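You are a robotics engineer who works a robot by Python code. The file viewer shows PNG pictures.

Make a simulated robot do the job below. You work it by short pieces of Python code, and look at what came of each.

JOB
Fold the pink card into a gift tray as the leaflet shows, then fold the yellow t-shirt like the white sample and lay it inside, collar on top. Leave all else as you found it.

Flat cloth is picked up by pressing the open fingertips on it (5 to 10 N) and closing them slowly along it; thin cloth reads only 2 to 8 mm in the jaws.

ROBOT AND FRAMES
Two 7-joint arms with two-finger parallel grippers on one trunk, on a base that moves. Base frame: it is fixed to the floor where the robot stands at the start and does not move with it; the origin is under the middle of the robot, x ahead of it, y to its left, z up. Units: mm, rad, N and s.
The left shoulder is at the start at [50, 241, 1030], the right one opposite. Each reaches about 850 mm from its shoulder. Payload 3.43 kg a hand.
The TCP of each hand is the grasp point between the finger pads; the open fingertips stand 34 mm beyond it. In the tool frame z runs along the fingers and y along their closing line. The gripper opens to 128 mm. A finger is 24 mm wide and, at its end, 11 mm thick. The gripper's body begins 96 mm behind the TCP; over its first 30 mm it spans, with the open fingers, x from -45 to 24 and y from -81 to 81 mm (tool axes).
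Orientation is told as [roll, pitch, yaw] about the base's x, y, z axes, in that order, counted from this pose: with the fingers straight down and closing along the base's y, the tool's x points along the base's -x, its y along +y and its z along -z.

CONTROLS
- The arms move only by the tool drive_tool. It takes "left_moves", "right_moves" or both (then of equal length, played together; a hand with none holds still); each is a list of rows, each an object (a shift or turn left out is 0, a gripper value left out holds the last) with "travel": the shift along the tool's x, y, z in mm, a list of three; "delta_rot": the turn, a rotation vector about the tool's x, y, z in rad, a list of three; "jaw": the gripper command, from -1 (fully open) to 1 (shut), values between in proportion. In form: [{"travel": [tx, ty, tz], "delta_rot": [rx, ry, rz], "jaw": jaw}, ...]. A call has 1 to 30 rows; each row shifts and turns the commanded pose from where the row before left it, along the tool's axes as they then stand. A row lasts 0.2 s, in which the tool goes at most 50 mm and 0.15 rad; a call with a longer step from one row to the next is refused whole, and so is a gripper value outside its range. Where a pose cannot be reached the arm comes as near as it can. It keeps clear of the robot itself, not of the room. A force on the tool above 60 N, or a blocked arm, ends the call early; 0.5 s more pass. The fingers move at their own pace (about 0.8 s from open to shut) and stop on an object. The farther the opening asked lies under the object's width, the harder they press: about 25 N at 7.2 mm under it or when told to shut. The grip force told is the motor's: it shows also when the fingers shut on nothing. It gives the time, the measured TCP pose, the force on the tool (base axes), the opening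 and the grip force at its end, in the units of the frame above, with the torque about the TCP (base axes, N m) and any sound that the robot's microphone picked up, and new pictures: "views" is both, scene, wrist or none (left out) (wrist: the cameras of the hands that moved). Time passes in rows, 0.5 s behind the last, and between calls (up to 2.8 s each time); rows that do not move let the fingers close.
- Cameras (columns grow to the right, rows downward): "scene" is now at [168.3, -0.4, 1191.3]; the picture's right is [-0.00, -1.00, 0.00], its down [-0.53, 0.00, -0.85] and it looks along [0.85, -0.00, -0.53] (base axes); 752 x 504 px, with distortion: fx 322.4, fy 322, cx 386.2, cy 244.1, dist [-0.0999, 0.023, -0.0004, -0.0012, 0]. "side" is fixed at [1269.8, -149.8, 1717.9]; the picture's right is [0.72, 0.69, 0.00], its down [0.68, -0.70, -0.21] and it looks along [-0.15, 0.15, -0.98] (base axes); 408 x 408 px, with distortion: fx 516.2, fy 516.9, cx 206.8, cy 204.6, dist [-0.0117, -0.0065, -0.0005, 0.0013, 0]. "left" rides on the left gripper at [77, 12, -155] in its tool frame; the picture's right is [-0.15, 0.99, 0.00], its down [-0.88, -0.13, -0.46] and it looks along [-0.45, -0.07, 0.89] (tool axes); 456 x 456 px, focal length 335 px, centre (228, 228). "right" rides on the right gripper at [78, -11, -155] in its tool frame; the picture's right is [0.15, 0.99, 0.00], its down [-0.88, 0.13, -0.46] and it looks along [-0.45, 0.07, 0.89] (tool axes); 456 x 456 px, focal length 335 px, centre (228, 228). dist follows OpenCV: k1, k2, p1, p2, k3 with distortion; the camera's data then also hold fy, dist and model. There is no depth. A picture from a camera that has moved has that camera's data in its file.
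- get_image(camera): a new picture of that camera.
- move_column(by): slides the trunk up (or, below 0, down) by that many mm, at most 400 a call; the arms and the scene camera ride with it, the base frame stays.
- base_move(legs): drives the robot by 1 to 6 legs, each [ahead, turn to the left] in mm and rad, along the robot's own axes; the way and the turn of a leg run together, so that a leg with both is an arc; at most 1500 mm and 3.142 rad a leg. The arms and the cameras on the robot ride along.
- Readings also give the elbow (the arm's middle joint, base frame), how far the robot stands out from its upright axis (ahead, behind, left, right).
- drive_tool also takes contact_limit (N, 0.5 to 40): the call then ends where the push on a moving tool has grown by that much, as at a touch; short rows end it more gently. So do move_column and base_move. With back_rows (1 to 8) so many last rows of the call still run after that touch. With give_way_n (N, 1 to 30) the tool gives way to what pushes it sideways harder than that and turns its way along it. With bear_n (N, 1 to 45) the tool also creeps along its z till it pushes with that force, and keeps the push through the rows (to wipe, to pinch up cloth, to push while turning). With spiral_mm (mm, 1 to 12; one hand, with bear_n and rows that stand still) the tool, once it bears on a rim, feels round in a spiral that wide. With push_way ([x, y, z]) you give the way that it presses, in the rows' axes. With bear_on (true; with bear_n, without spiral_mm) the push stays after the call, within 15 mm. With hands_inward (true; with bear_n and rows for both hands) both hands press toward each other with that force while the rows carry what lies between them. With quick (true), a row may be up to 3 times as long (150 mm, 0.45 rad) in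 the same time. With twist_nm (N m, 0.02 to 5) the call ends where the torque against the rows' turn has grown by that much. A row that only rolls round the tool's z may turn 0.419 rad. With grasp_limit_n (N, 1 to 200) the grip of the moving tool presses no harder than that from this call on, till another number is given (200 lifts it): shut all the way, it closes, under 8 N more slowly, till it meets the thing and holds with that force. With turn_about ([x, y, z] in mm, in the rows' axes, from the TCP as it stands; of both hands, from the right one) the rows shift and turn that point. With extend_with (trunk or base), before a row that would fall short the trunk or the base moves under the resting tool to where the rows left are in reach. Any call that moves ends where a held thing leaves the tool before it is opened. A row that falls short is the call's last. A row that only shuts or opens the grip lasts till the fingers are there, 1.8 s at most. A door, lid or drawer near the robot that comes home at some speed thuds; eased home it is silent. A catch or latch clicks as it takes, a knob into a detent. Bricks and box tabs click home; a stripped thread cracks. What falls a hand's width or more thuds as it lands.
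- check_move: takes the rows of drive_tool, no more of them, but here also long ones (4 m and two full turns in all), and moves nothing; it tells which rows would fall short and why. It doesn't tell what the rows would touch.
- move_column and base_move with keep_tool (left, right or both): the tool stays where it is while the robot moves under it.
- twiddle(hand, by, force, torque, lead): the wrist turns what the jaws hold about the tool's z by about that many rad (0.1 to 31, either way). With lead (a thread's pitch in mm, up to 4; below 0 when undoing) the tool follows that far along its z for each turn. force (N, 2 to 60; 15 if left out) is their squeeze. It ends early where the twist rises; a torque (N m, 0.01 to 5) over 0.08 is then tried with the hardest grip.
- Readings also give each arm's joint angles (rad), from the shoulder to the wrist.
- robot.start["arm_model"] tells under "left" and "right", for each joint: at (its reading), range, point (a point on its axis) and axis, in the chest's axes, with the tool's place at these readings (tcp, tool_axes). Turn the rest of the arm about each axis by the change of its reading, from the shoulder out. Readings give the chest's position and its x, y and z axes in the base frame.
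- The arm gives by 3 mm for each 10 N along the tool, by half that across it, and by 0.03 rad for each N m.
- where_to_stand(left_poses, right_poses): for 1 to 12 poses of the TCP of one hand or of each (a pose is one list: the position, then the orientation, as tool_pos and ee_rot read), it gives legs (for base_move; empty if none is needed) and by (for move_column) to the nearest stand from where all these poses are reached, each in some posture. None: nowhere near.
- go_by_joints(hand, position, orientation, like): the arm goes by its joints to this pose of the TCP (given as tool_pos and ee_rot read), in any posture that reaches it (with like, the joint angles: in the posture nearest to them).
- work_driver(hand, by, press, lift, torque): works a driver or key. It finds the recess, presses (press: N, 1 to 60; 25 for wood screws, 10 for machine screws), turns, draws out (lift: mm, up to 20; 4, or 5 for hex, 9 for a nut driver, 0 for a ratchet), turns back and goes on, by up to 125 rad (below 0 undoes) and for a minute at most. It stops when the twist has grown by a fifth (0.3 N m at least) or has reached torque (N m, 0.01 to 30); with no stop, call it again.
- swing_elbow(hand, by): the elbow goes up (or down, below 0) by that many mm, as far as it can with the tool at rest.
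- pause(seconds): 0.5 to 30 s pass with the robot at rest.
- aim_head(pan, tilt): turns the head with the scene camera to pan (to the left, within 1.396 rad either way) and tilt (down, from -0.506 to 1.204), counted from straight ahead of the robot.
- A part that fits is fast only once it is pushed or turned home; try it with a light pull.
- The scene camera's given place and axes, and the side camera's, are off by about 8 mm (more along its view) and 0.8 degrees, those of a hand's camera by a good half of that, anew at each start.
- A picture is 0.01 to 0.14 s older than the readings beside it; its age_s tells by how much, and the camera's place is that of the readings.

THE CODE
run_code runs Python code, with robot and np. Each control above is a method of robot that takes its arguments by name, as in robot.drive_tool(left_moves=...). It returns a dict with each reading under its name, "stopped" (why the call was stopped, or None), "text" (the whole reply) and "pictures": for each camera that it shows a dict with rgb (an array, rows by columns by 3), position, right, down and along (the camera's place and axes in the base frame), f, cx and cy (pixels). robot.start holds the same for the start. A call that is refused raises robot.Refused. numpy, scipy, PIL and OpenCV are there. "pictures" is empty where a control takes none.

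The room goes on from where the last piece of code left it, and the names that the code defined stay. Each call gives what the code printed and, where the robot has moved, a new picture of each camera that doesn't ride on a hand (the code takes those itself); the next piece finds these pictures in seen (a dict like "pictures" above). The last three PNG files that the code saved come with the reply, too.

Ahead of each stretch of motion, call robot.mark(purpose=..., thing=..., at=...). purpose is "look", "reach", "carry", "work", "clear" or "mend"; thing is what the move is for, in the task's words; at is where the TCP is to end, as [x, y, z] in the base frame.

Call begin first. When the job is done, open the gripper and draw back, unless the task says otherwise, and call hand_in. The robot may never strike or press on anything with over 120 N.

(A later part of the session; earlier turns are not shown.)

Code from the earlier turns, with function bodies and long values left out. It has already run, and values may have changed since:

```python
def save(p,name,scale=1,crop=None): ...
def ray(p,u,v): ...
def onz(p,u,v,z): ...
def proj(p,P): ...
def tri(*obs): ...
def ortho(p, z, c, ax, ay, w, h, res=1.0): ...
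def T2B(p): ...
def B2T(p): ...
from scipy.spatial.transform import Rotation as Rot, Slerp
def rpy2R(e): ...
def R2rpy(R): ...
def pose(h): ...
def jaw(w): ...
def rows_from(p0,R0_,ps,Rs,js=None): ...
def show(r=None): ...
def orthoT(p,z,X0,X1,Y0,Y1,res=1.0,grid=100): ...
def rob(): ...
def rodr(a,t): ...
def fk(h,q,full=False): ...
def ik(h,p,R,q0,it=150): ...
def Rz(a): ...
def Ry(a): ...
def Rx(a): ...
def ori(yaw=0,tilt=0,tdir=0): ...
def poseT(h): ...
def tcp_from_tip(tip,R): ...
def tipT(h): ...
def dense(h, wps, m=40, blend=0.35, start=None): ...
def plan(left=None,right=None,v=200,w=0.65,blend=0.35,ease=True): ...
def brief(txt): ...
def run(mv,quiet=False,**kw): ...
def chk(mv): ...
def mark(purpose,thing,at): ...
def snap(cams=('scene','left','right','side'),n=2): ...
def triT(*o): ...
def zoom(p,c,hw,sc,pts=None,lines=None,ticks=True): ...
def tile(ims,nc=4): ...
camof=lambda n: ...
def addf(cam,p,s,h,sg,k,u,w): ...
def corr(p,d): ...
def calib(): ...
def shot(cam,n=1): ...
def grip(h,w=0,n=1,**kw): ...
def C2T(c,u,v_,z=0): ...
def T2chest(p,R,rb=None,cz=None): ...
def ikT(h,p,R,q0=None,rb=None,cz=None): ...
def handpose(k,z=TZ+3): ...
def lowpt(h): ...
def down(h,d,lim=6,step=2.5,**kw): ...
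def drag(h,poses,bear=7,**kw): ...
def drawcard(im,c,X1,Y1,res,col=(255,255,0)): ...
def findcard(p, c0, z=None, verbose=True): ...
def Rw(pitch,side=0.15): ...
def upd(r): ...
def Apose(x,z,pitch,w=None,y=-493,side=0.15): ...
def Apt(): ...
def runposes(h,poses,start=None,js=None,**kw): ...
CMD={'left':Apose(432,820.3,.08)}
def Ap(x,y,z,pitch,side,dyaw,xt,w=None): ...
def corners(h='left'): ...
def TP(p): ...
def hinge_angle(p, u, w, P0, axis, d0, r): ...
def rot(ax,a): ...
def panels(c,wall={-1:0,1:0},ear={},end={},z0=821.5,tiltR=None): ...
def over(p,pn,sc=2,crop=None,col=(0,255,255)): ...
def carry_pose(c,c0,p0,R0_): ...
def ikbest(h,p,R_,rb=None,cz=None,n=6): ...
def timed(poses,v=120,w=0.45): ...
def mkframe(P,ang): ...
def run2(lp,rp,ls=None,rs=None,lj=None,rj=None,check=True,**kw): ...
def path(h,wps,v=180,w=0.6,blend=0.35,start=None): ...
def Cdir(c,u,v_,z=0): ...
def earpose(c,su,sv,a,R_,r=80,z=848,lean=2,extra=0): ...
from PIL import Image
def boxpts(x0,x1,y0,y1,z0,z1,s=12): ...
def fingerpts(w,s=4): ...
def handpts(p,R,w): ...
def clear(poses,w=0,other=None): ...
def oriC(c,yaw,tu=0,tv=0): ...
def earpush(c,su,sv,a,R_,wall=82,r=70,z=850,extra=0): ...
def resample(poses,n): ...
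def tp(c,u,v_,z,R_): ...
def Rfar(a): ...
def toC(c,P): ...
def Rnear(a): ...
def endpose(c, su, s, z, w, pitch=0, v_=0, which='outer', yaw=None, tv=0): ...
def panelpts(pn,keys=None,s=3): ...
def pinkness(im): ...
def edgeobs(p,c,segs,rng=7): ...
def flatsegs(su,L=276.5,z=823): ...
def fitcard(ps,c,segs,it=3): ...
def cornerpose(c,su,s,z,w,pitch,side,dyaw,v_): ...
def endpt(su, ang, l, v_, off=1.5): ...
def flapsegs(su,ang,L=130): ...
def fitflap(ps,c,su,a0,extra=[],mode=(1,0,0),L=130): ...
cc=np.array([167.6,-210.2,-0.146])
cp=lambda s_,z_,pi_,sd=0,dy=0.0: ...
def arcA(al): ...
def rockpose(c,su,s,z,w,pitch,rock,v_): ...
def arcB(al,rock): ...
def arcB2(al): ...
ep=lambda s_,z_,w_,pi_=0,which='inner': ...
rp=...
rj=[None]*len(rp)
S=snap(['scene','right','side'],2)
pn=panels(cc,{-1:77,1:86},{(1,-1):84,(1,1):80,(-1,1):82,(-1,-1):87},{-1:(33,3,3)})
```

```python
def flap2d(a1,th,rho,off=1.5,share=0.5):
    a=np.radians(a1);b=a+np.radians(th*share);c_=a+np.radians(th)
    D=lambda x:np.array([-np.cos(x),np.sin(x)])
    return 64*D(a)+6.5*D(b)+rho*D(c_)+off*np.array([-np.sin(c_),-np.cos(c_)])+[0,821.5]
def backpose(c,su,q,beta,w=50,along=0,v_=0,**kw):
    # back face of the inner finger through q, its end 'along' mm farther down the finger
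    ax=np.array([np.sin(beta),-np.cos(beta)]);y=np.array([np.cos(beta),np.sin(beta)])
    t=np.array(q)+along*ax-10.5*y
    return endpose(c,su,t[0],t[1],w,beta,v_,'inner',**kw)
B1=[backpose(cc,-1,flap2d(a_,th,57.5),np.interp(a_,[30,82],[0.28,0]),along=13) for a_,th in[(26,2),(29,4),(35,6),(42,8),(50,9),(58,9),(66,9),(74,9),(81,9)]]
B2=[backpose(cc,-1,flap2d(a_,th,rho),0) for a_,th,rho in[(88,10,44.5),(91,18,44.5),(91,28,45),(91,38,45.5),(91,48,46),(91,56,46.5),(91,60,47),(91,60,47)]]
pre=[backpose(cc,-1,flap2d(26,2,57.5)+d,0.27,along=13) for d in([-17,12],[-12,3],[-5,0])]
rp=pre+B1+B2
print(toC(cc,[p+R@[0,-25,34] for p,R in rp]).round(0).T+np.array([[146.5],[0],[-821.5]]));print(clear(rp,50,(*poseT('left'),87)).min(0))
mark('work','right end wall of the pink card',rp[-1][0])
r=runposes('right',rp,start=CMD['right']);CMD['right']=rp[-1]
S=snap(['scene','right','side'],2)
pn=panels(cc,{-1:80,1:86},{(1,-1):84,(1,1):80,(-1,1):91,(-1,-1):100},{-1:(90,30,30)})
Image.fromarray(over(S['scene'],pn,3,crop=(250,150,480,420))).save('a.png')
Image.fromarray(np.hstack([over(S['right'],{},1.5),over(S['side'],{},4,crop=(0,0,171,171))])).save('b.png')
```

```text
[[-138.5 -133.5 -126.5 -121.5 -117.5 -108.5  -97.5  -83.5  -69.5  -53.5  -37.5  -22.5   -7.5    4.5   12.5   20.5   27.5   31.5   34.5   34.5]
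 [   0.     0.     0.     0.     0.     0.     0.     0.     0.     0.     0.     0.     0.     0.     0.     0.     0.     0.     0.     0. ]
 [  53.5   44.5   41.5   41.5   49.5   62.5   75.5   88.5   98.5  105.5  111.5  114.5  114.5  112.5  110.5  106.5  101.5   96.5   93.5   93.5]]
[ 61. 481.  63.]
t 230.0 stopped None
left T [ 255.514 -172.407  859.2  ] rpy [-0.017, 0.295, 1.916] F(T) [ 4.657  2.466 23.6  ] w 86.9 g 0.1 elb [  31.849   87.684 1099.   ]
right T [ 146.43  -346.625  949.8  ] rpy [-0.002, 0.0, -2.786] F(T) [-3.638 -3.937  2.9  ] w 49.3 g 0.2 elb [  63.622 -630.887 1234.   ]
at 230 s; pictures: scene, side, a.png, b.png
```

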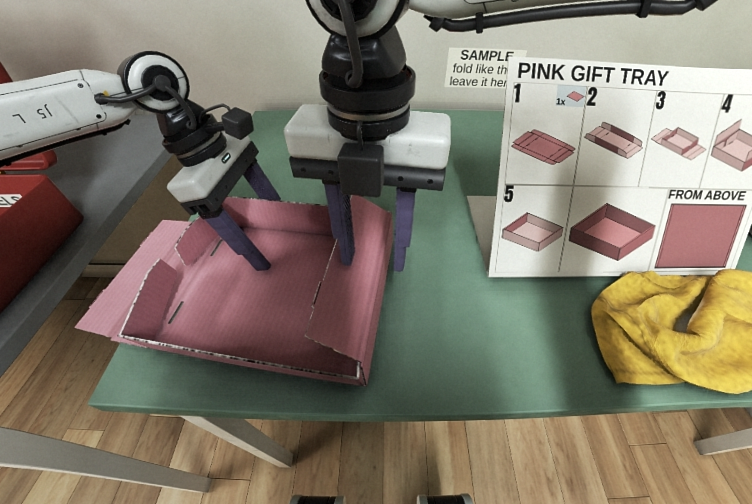

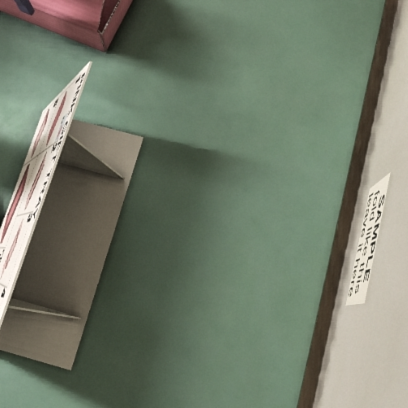

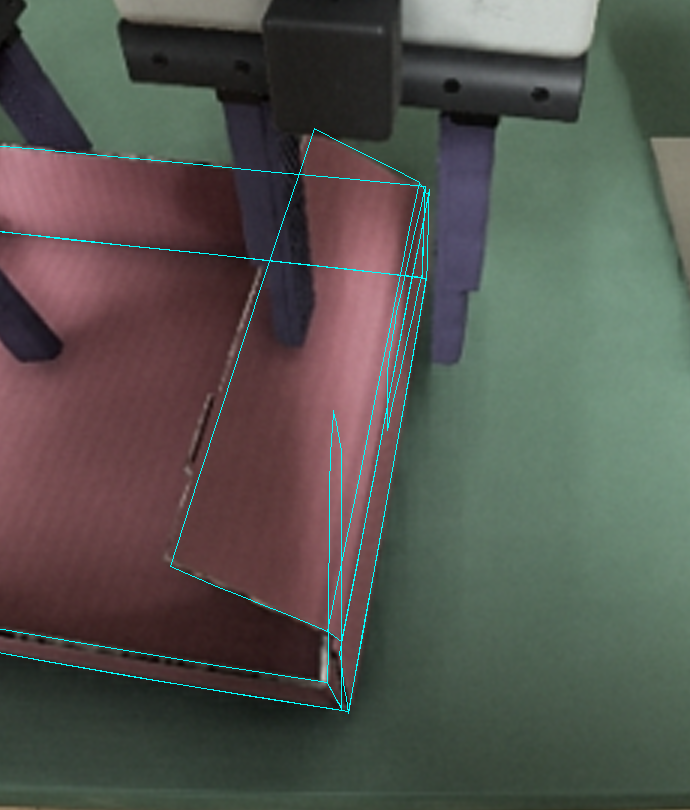

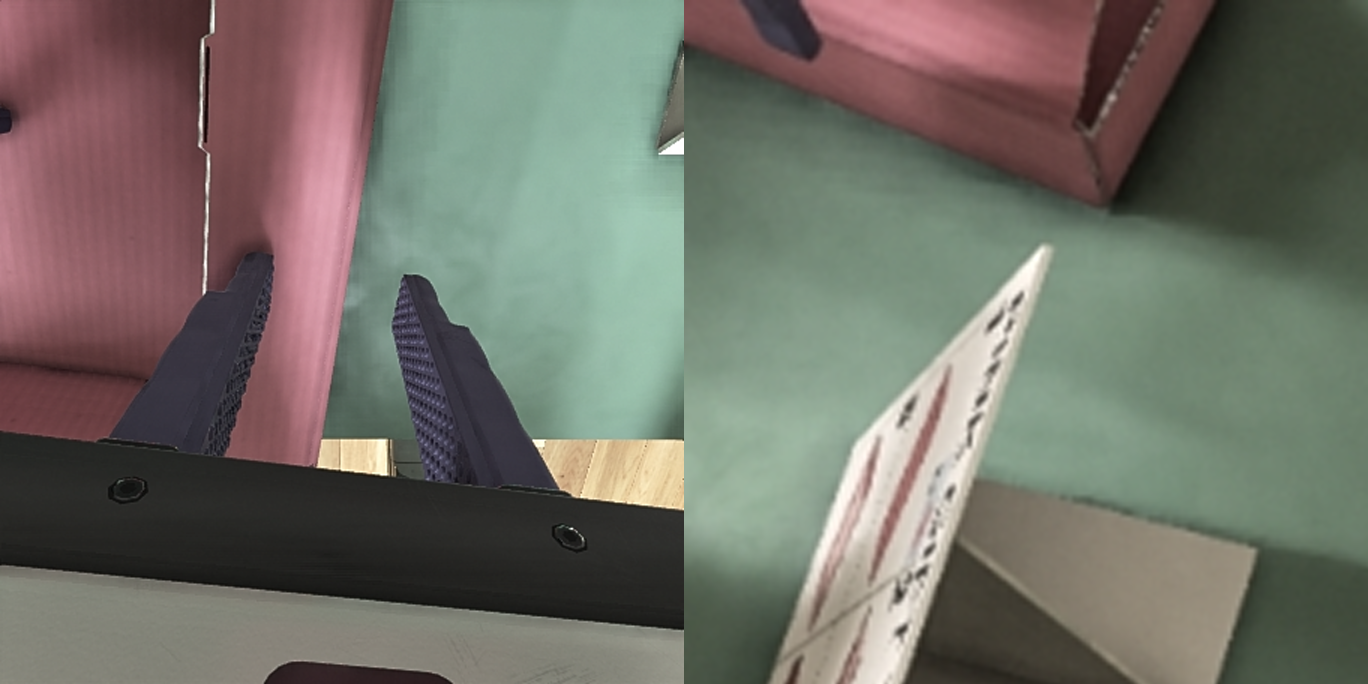

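```python
def padpose(c,su,th,rho,w,v_=0,a1=90.5,**kw):
    q=flap2d(a1,th,rho);return endpose(c,su,q[0],q[1],w,0,v_,'inner',**kw)
rp=[backpose(cc,-1,flap2d(91,th,rho),0) for th,rho in[(64,47),(71,47.5),(79,48.5),(88,49.5)]]+[padpose(cc,-1,th,rho,50) for th,rho in[(96,39.5),(104,40.5),(112,41.3),(119,42),(124,42.5),(125,42.6),(125,42.6),(125,42.6)]]
print(toC(cc,[p+R@[0,-25,34] for p,R in rp]).round(1).T+np.array([[146.5],[0],[-821.5]]));print(clear(rp,50,(*poseT('left'),87)).min(0))
mark('work','right inner wall of the pink card',rp[-1][0])
r=runposes('right',rp,start=CMD['right']);CMD['right']=rp[-1]
S=snap(['scene','right','side'],2)
pn=panels(cc,{-1:86,1:86},{(1,-1):84,(1,1):80,(-1,1):91,(-1,-1):100},{-1:(90,62,62)})
Image.fromarray(np.hstack([over(S['scene'],pn,3,crop=(250,150,480,420)),over(S['scene'],{},3,crop=(250,150,480,420))])).save('a.png')
Image.fromarray(np.hstack([over(S['right'],{},1.5),over(S['side'],{},4,crop=(0,0,171,171))])).save('b.png')
```

```text
[[36.1 39.2 42.3 44.7 44.8 45.3 44.7 43.5 42.2 41.9 41.9 41.9]
 [ 0.   0.   0.   0.   0.   0.   0.   0.   0.   0.   0.   0. ]
 [90.7 85.3 78.8 71.  65.3 59.3 53.2 47.9 44.2 43.4 43.4 43.4]]
[146. 458.  45.]
t 232.5 stopped None
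left T [ 255.29  -172.399  859.3  ] rpy [-0.019, 0.295, 1.916] F(T) [ 3.723  2.636 23.9  ] w 86.5 g 0.1 elb [  31.849   87.684 1099.   ]
right T [ 148.913 -336.47   902.9  ] rpy [-0.014, 0.003, -2.786] F(T) [-0.846  0.121  6.8  ] w 50.2 g 0.0 elb [  75.212 -620.132 1213.   ]
left_mean force [2.12, 4.13, 23.98]
right_mean force [-0.89, -0.31, 6.87]
at 233 s; pictures: scene, side, a.png, b.png
```

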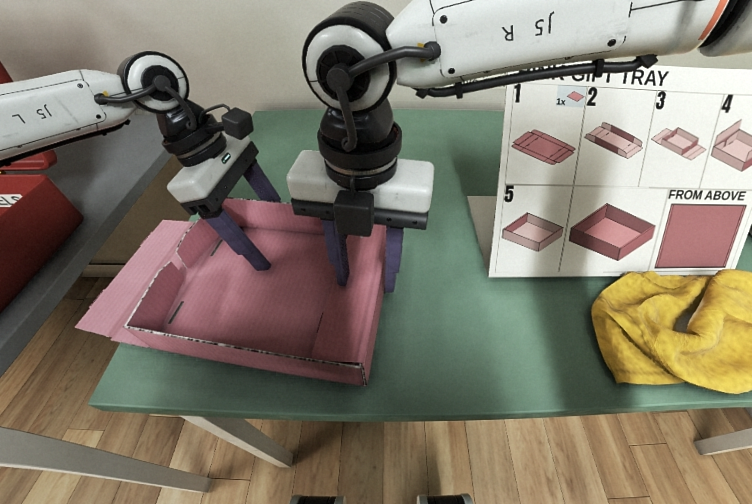

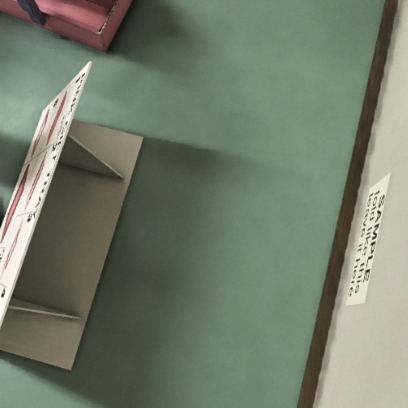

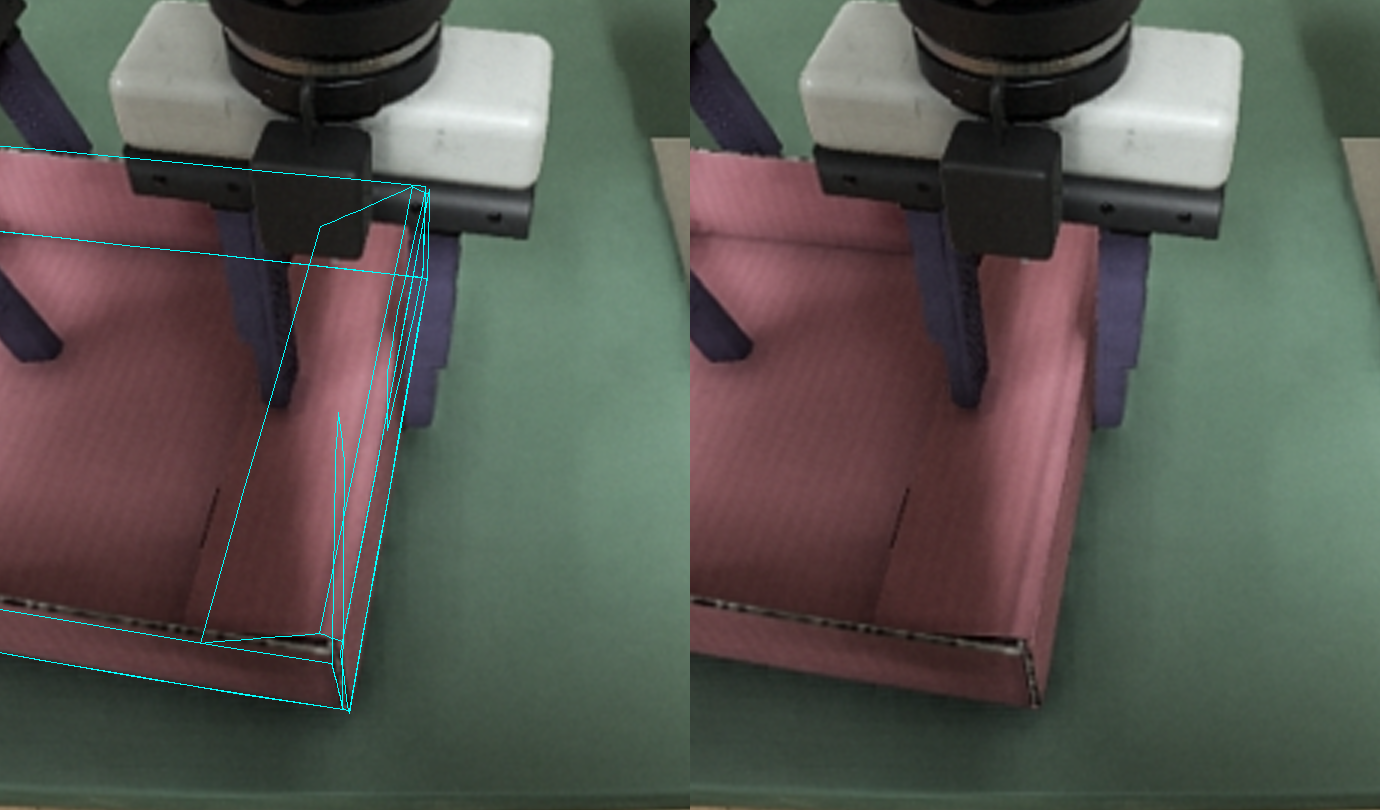

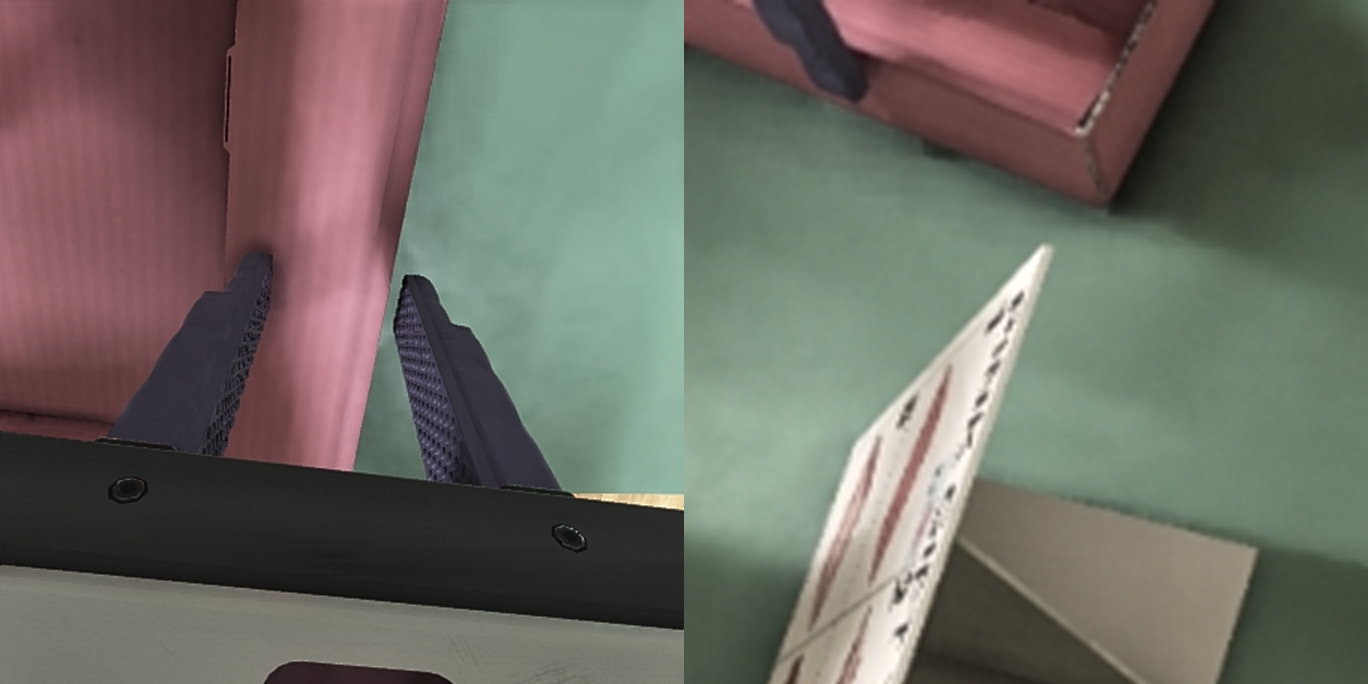

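```python
def closerows(c,su,v_=0,**kw):
    rp=[];rj=[]
    for th,rho,gap in[(129,43,6),(134,43.5,4),(140,44,3),(146,44.3,2.5),(152,44.6,2.2),(158,45,2),(164,45,2),(170,45,1.8)]:
        q=flap2d(90,th,rho);w_=q[0]+gap;rp.append(endpose(c,su,q[0],q[1],w_,0,v_,'inner',**kw));rj.append(jaw(w_))
    for z_ in(840.5,840,840,840,840):
        rp.append(endpose(c,su,-1.6,z_,9.5,0,v_,'outer',**kw));rj.append(1.0)
    return rp,rj
rp,rj=closerows(cc,-1)
print([round(64*(1-j),1) for j in rj])
r=runposes('right',rp,start=CMD['right'],js=rj,grasp_limit_n=14);CMD['right']=rp[-1]
S=snap(['scene','right','side'],2)
pn=panels(cc,{-1:90,1:88},{(1,-1):84,(1,1):80},{-1:(90,90,90)})
Image.fromarray(np.hstack([over(S['scene'],{},3,crop=(250,150,480,420)),zoom(S['right'],(228,150),135,3,ticks=False)])).save('a.png')
Image.fromarray(over(S['side'],{},6,crop=(0,0,130,80))).save('b.png')
```

```text
[46.2, 42.3, 38.5, 34.7, 30.8, 26.6, 22.3, 17.6, 0.0, 0.0, 0.0, 0.0, 0.0]
t 235.2 stopped None
left T [ 255.203 -172.351  859.3  ] rpy [-0.019, 0.297, 1.916] F(T) [ 3.882  2.093 24.1  ] w 86.5 g 0.0 elb [  31.849   87.684 1099.   ]
right T [ 147.589 -345.55   880.3  ] rpy [-0.03, 0.01, -2.787] F(T) [ 2.105  8.424 11.9  ] w 22.0 g 12.5 elb [  77.112 -629.153 1208.   ]
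left_mean force [2.55, 3.56, 24.09]
right_mean force [-2.29, 8.45, 11.88]
at 235 s; pictures: scene, side, a.png, b.png
```

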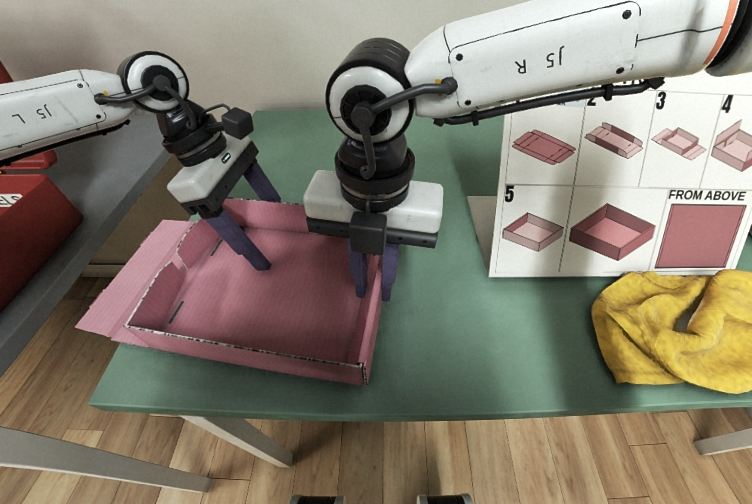

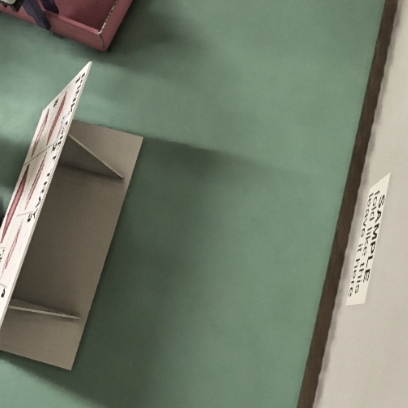

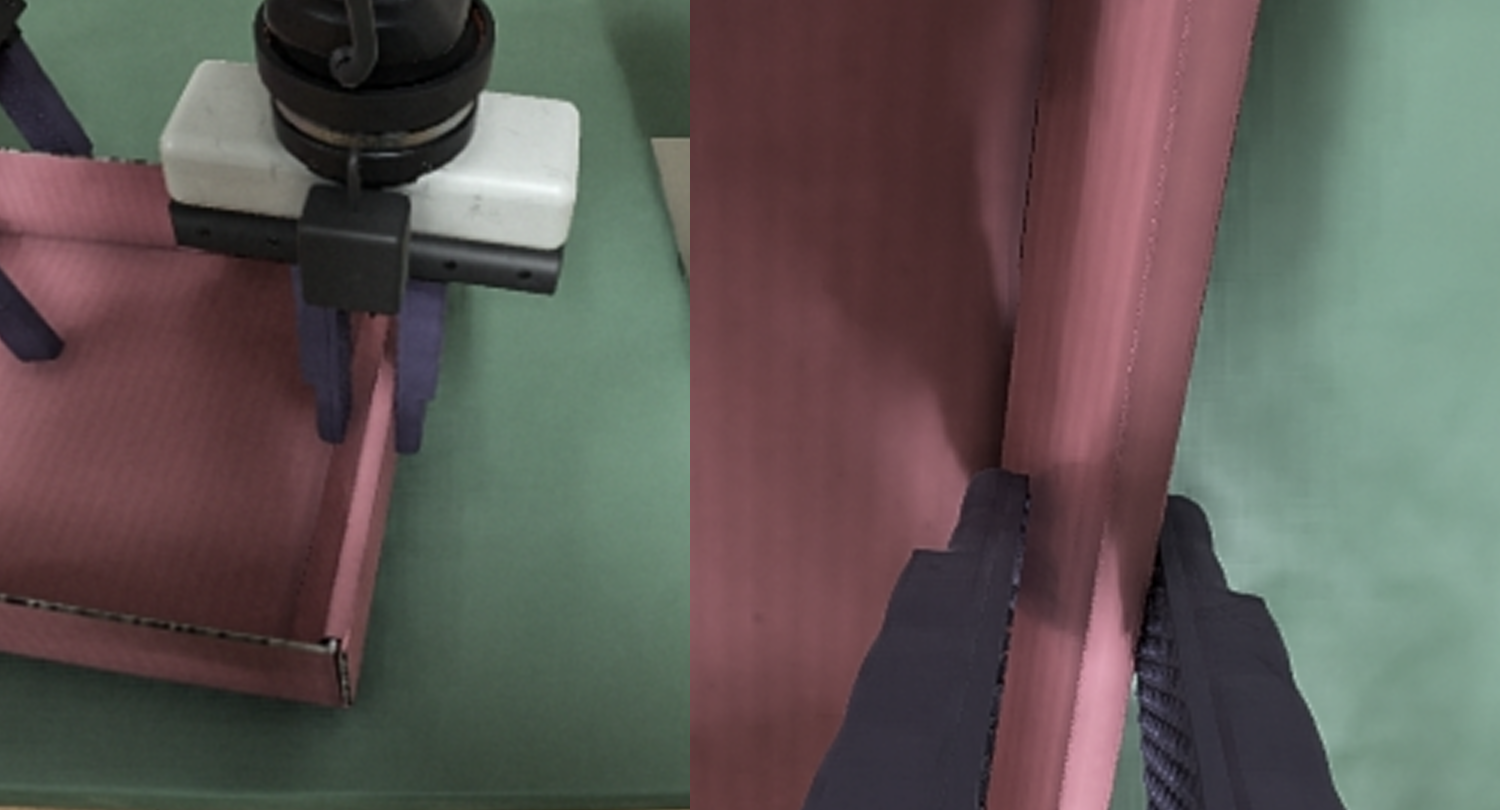

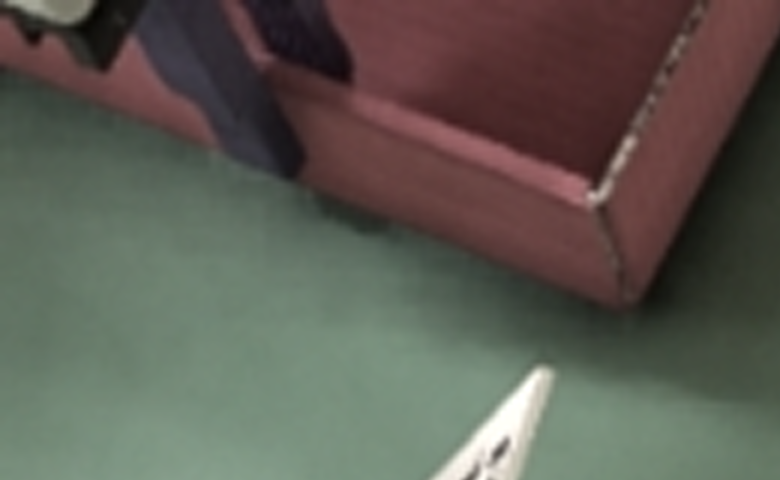

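```python
print(toC(cc,corners('right')).round(1)+[146.5,0,-821.5])
rp=[endpose(cc,-1,-1.0,z_,9.5,0,0,'outer') for z_ in(842,844,845.5,846,846,846,846)]
r=runposes('right',rp,start=CMD['right'],js=[1.0],grasp_limit_n=20) if False else runposes('right',rp,start=CMD['right'],js=[1.0]+[None]*6,grasp_limit_n=20);CMD['right']=rp[-1]
print(toC(cc,corners('right')).round(1)+[146.5,0,-821.5])
S=snap(['scene','right','side'],2)
Image.fromarray(np.hstack([over(S['scene'],{},3,crop=(250,150,480,420)),zoom(S['right'],(228,150),135,3,ticks=False)])).save('a.png')
```

```text
[[ -0.3  12.2  24.6]
 [ -0.3 -11.8  24.4]
 [ 21.7  12.2  25.3]
 [ 21.7 -11.8  25. ]]
t 236.7 stopped None
left T [ 254.906 -173.101  859.2  ] rpy [-0.016, 0.298, 1.918] F(T) [ 2.715  0.794 23.8  ] w 86.7 g 0.1 elb [  31.849   87.684 1099.   ]
right T [ 147.005 -346.826  880.5  ] rpy [-0.023, 0.01, -2.785] F(T) [1.011 7.883 0.   ] w 21.3 g 18.1 elb [  75.755 -629.55  1209.   ]
left_mean force [2.03, 1.86, 23.68]
right_mean force [-2.88, 7.54, -0.15]
[[ -1.5  11.9  24.9]
 [ -1.6 -12.1  24.6]
 [ 19.8  11.8  25.4]
 [ 19.7 -12.2  25.1]]
at 237 s; pictures: scene, side, a.png
```

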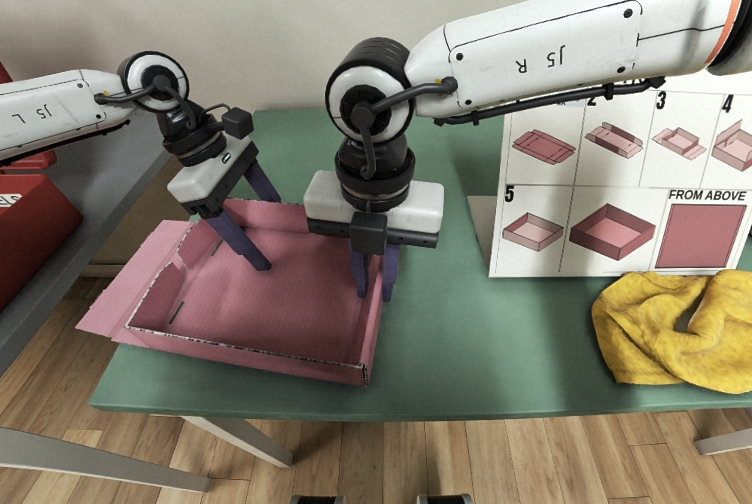

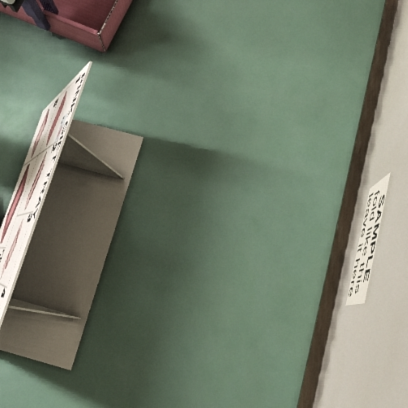

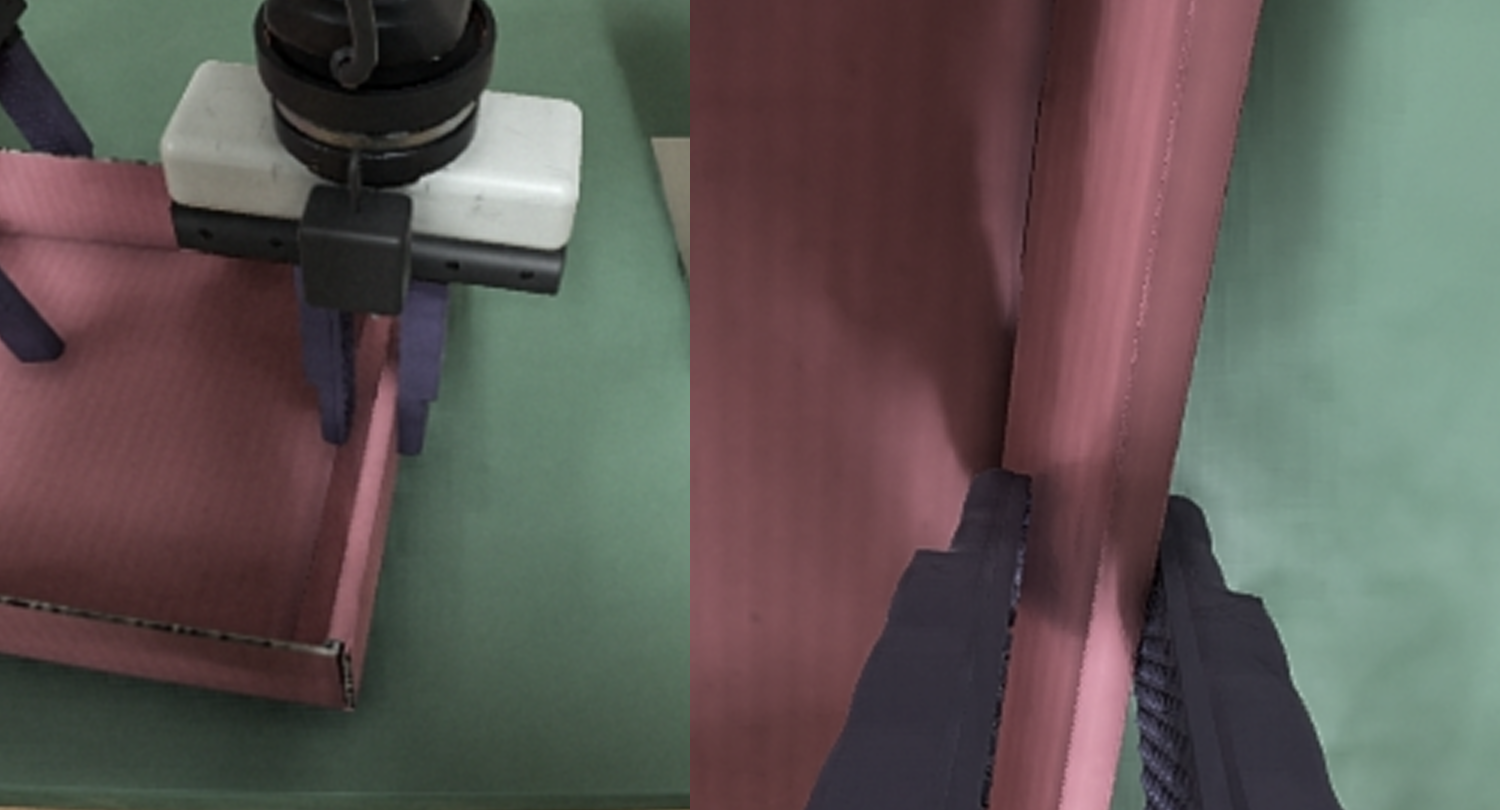

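```python
rp=[endpose(cc,-1,-1.5,z_,9.5,0,0,'outer') for z_ in(847,848,849,849,849,849,849)]
r=runposes('right',rp,start=CMD['right'],js=[1.0]+[None]*6,grasp_limit_n=28);CMD['right']=rp[-1]
print(toC(cc,corners('right')).round(1)+[146.5,0,-821.5])
S=snap(['scene','right','side'],2)
Image.fromarray(np.hstack([over(S['scene'],{},3,crop=(250,150,480,420)),zoom(S['right'],(228,150),135,3,ticks=False)])).save('a.png')
```

```text
t 238.2 stopped None
left T [ 254.737 -174.034  859.1  ] rpy [-0.014, 0.302, 1.92] F(T) [ 1.38  -0.186 24.1  ] w 86.9 g 0.0 elb [  31.849   87.684 1099.   ]
right T [ 147.074 -348.574  880.7  ] rpy [-0.024, 0.009, -2.782] F(T) [ 0.714  7.134 -6.2  ] w 20.9 g 24.1 elb [  76.152 -630.908 1209.   ]
left_mean force [1.37, 0.49, 23.92]
right_mean force [-2.79, 6.56, -6.29]
[[ -3.   12.2  25.1]
 [ -3.1 -11.8  24.9]
 [ 17.9  12.1  25.6]
 [ 17.8 -11.9  25.4]]
at 238 s; pictures: scene, side, a.png
```

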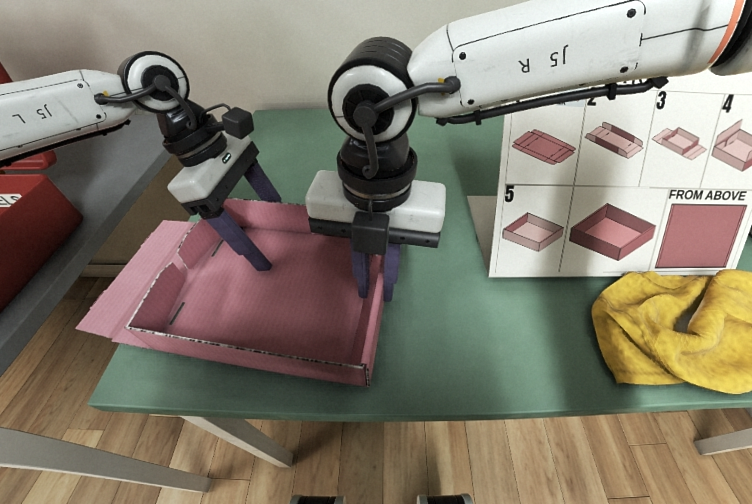

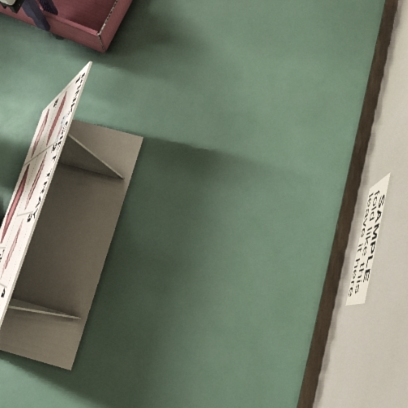

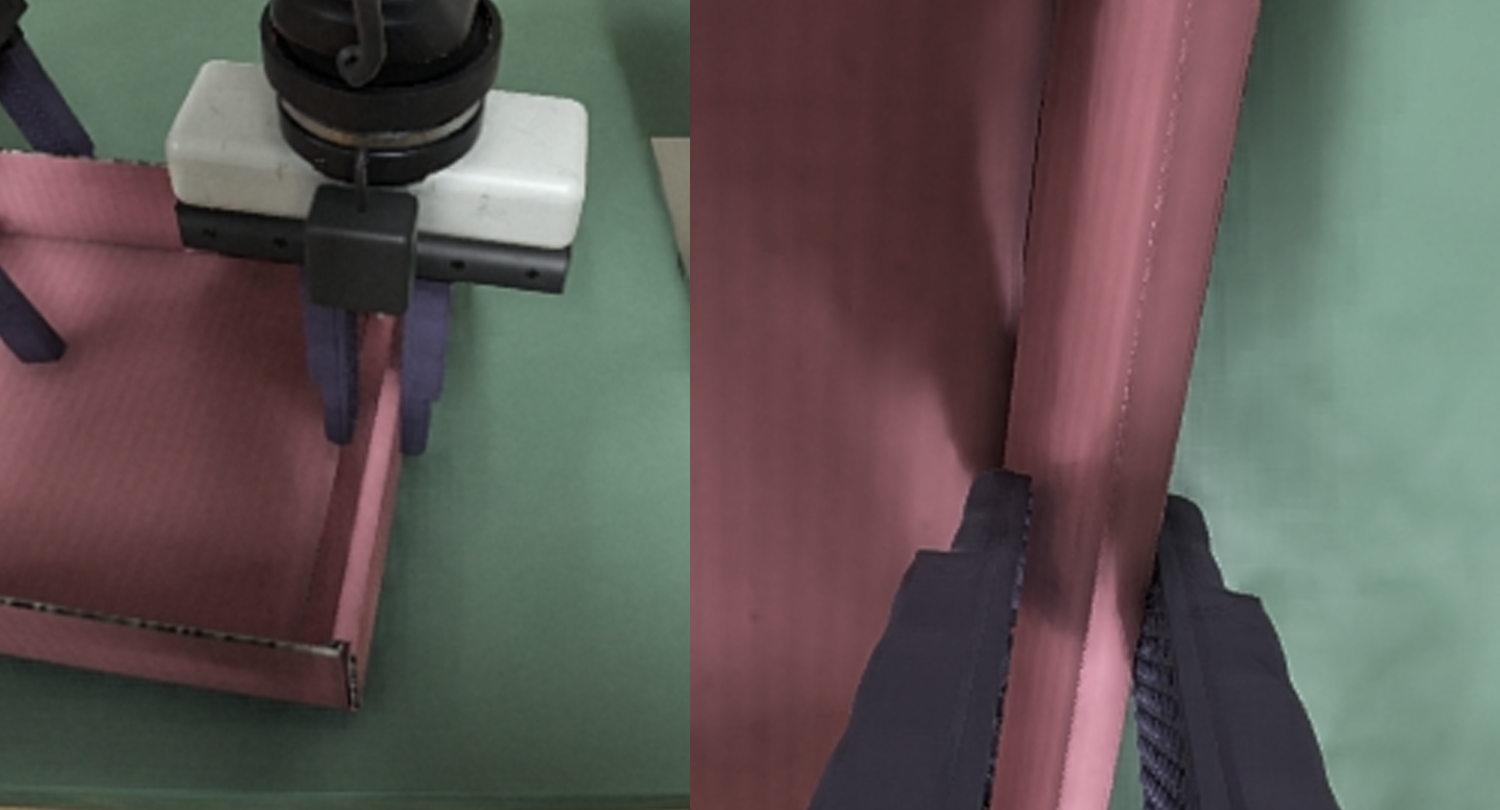

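```python
S=snap(['scene','right','side','left'],6)
def gam(p,g=0.6):
    q=dict(p);q['rgb']=(255*(p['rgb']/255.)**g).astype(np.uint8);return q
Image.fromarray(np.hstack([zoom(gam(S['scene']),(362,355),38,10,ticks=False),zoom(gam(S['side']),(85,35),38,10,ticks=False)])).save('a.png')
Image.fromarray(zoom(gam(S['right'],0.55),(235,70),70,7)).save('b.png')
Image.fromarray(zoom(gam(S['right'],0.55),(225,245),70,7)).save('c.png')
```

```text
at 238 s; pictures: a.png, b.png, c.png
```

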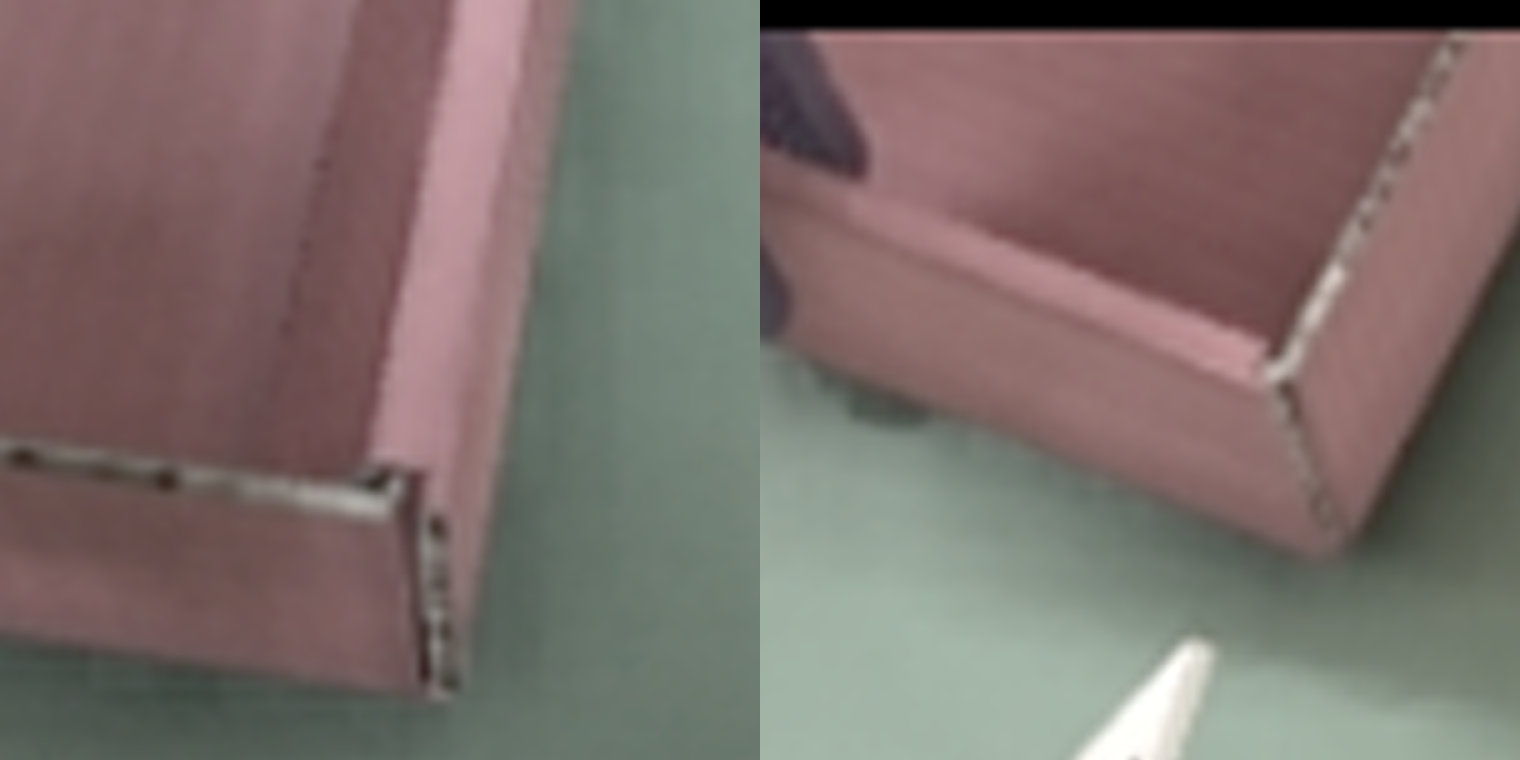

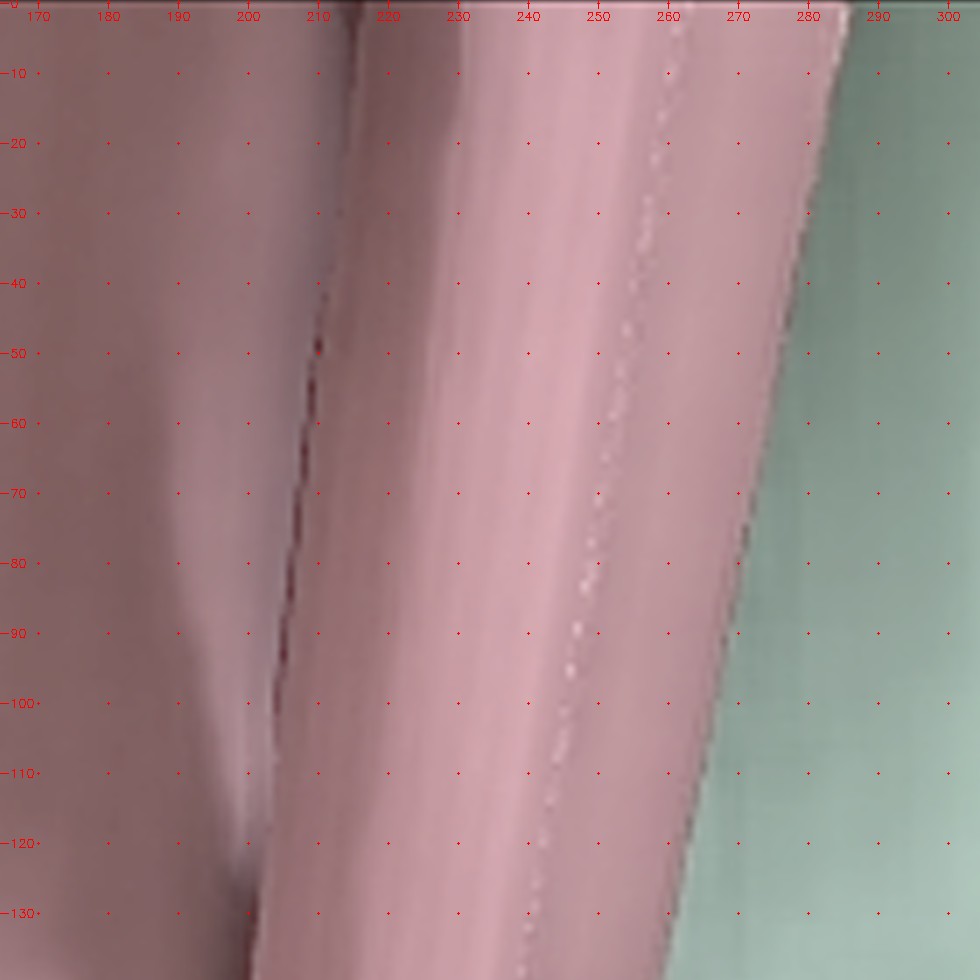

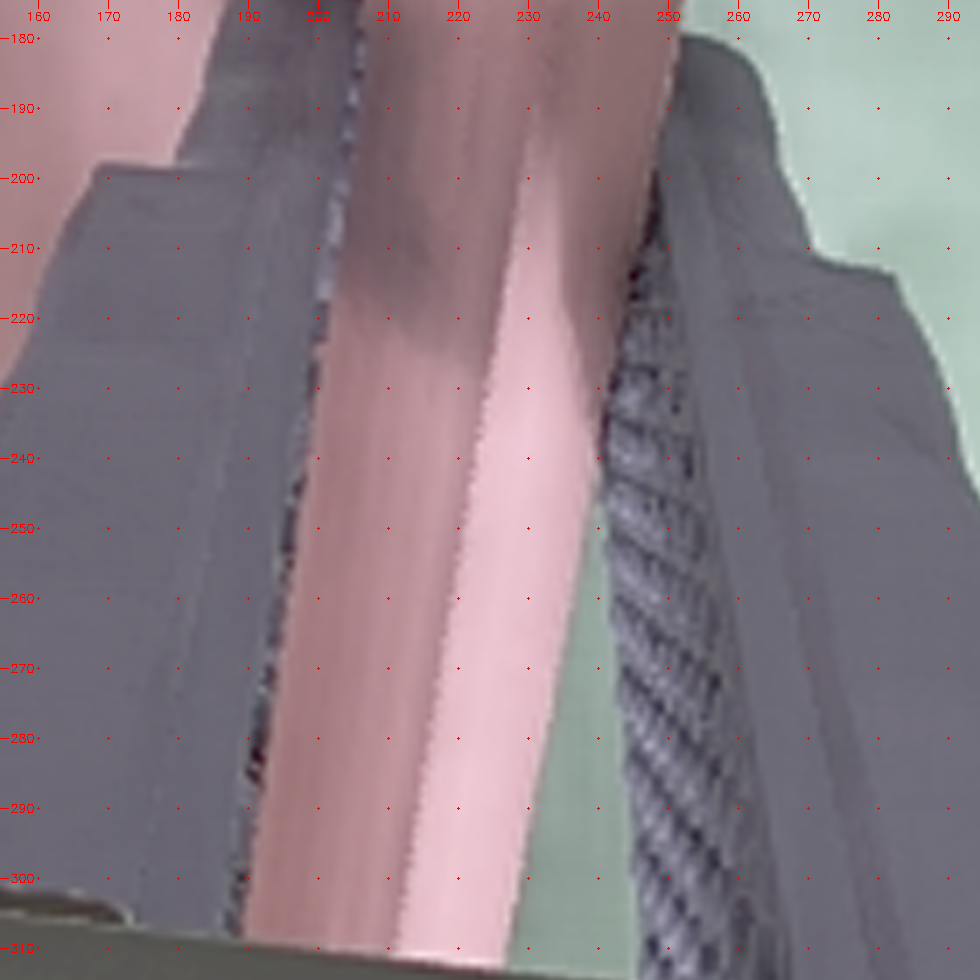

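```python
print(fitcard([S['scene']],cc,flatsegs(1)))
def sec(p,u,w_,c,su=-1):
    o,d=ray(TP(p),u,w_);O_=toC(c,o)[0];D=np.array([d@Cdir(c,1,0),d@Cdir(c,0,1),d[2]])
    return np.array([146.5-su*O_[0],O_[2]-821.5]),np.array([-su*D[0],D[2]]),O_[1],D[1]
def sat(p,u,w_,z,c,su=-1):
    o,d,v0,dv=sec(p,u,w_,c,su);t=(z-o[1])/d[1];return round(o[0]+t*d[0],1),round(v0+t*dv,0)
for nm,cam,pts,zs in[('edge','right',[(210,48),(205,92),(201,138)],(1.5,6)),('edge','scene',[(355.5,333),(352,349.5)],(1.5,6)),('h3','right',[(260,10),(240,132),(222,240)],(60,66)),('h3','scene',[(369,316.5),(360.5,362)],(60,66)),('h3','side',[(47+50.0,-3+34.5),(47+12,-3+18.5)],(60,66)),('h2','right',[(286,0),(260,135),(227,310)],(60,66)),('h2','scene',[(376.5,316.5),(367.5,360.5)],(60,66)),('h2','side',[(47+48.5,-3+38),(47+10,-3+21)],(60,66)),('h1','side',[(47+55.5,-3+55),(47+25,-3+42.5)],(0,))]:
    print(nm,cam,[[sat(S[cam],*q,z,cc) for q in pts] for z in zs],'cam',sec(S[cam],*pts[0],cc)[0].round(0))
```

```text
(array([191.049, -25.826,  -0.147]), 0, nan)
edge right [[(np.float64(26.5), np.float64(75.0)), (np.float64(26.3), np.float64(52.0)), (np.float64(25.4), np.float64(26.0))], [(np.float64(26.2), np.float64(75.0)), (np.float64(26.1), np.float64(53.0)), (np.float64(25.2), np.float64(27.0))]] cam [ 14. 211.]
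edge scene [[(np.float64(25.9), np.float64(-51.0)), (np.float64(25.7), np.float64(-74.0))], [(np.float64(25.2), np.float64(-53.0)), (np.float64(25.0), np.float64(-76.0))]] cam [-39. 390.]
h3 right [[(np.float64(5.8), np.float64(89.0)), (np.float64(5.4), np.float64(44.0)), (np.float64(5.2), np.float64(-11.0))], [(np.float64(6.1), np.float64(89.0)), (np.float64(5.8), np.float64(45.0)), (np.float64(5.5), np.float64(-8.0))]] cam [ 14. 211.]
h3 scene [[(np.float64(4.9), np.float64(-56.0)), (np.float64(4.3), np.float64(-111.0))], [(np.float64(4.1), np.float64(-60.0)), (np.float64(3.5), np.float64(-113.0))]] cam [-39. 390.]
h3 side [[(np.float64(4.9), np.float64(112.0)), (np.float64(6.6), np.float64(35.0))], [(np.float64(2.2), np.float64(115.0)), (np.float64(3.8), np.float64(38.0))]] cam [-382.  891.]
h2 right [[(np.float64(-3.2), np.float64(94.0)), (np.float64(-3.5), np.float64(44.0)), (np.float64(-4.5), np.float64(-56.0))], [(np.float64(-2.5), np.float64(93.0)), (np.float64(-2.8), np.float64(45.0)), (np.float64(-3.8), np.float64(-51.0))]] cam [ 14. 211.]
h2 scene [[(np.float64(-3.6), np.float64(-55.0)), (np.float64(-2.7), np.float64(-108.0))], [(np.float64(-4.3), np.float64(-58.0)), (np.float64(-3.4), np.float64(-111.0))]] cam [-39. 390.]
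h2 side [[(np.float64(-2.4), np.float64(113.0)), (np.float64(0.6), np.float64(34.0))], [(np.float64(-5.1), np.float64(116.0)), (np.float64(-2.1), np.float64(37.0))]] cam [-382.  891.]
h1 side [[(np.float64(-1.8), np.float64(114.0)), (np.float64(-1.4), np.float64(49.0))]] cam [-382.  891.]
at 238 s; pictures: none, as the robot has not moved
```

```python
cc=np.array([*C2T(cc,-1.7,0)[:2],cc[2]])
ep=lambda s_,z_,w_,pi_=0,which='outer':endpose(cc,-1,s_,z_,w_,pi_,0,which)
rp=[ep(-2,847.5,22),ep(-2.5,846.5,32),ep(-3,846,37),ep(-3,843,37),ep(-3,837,37),ep(-3,831,37),ep(-3,826,37),ep(-3,824,37),ep(-3,824,37)]
rj=[jaw(37)]+[None]*8
mark('mend','right inner wall of the pink card',rp[-1][0])
r=runposes('right',rp,start=CMD['right'],js=rj);CMD['right']=rp[-1]
print(toC(cc,corners('right')).round(1)+[146.5,0,-821.5])
S=snap(['scene','right'],2)
Image.fromarray(np.hstack([over(gam(S['scene'],.7),{},3,crop=(250,150,480,420)),zoom(gam(S['right'],.7),(228,150),135,3,ticks=False)])).save('a.png')
```

```text
t 240.2 stopped None
left T [ 254.601 -174.074  859.2  ] rpy [-0.016, 0.3, 1.92] F(T) [ 2.099 -0.123 23.8  ] w 86.9 g 0.0 elb [  31.849   87.684 1098.   ]
right T [ 148.172 -340.738  858.4  ] rpy [-0.011, 0.003, -2.791] F(T) [-0.99  -0.142  2.5  ] w 37.4 g 1.6 elb [  82.959 -616.394 1197.   ]
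[[ -2.2  11.8   2.7]
 [ -2.  -12.2   2.7]
 [ 35.2  12.    3.1]
 [ 35.3 -12.    3.1]]
at 240 s; pictures: scene, side, a.png
```

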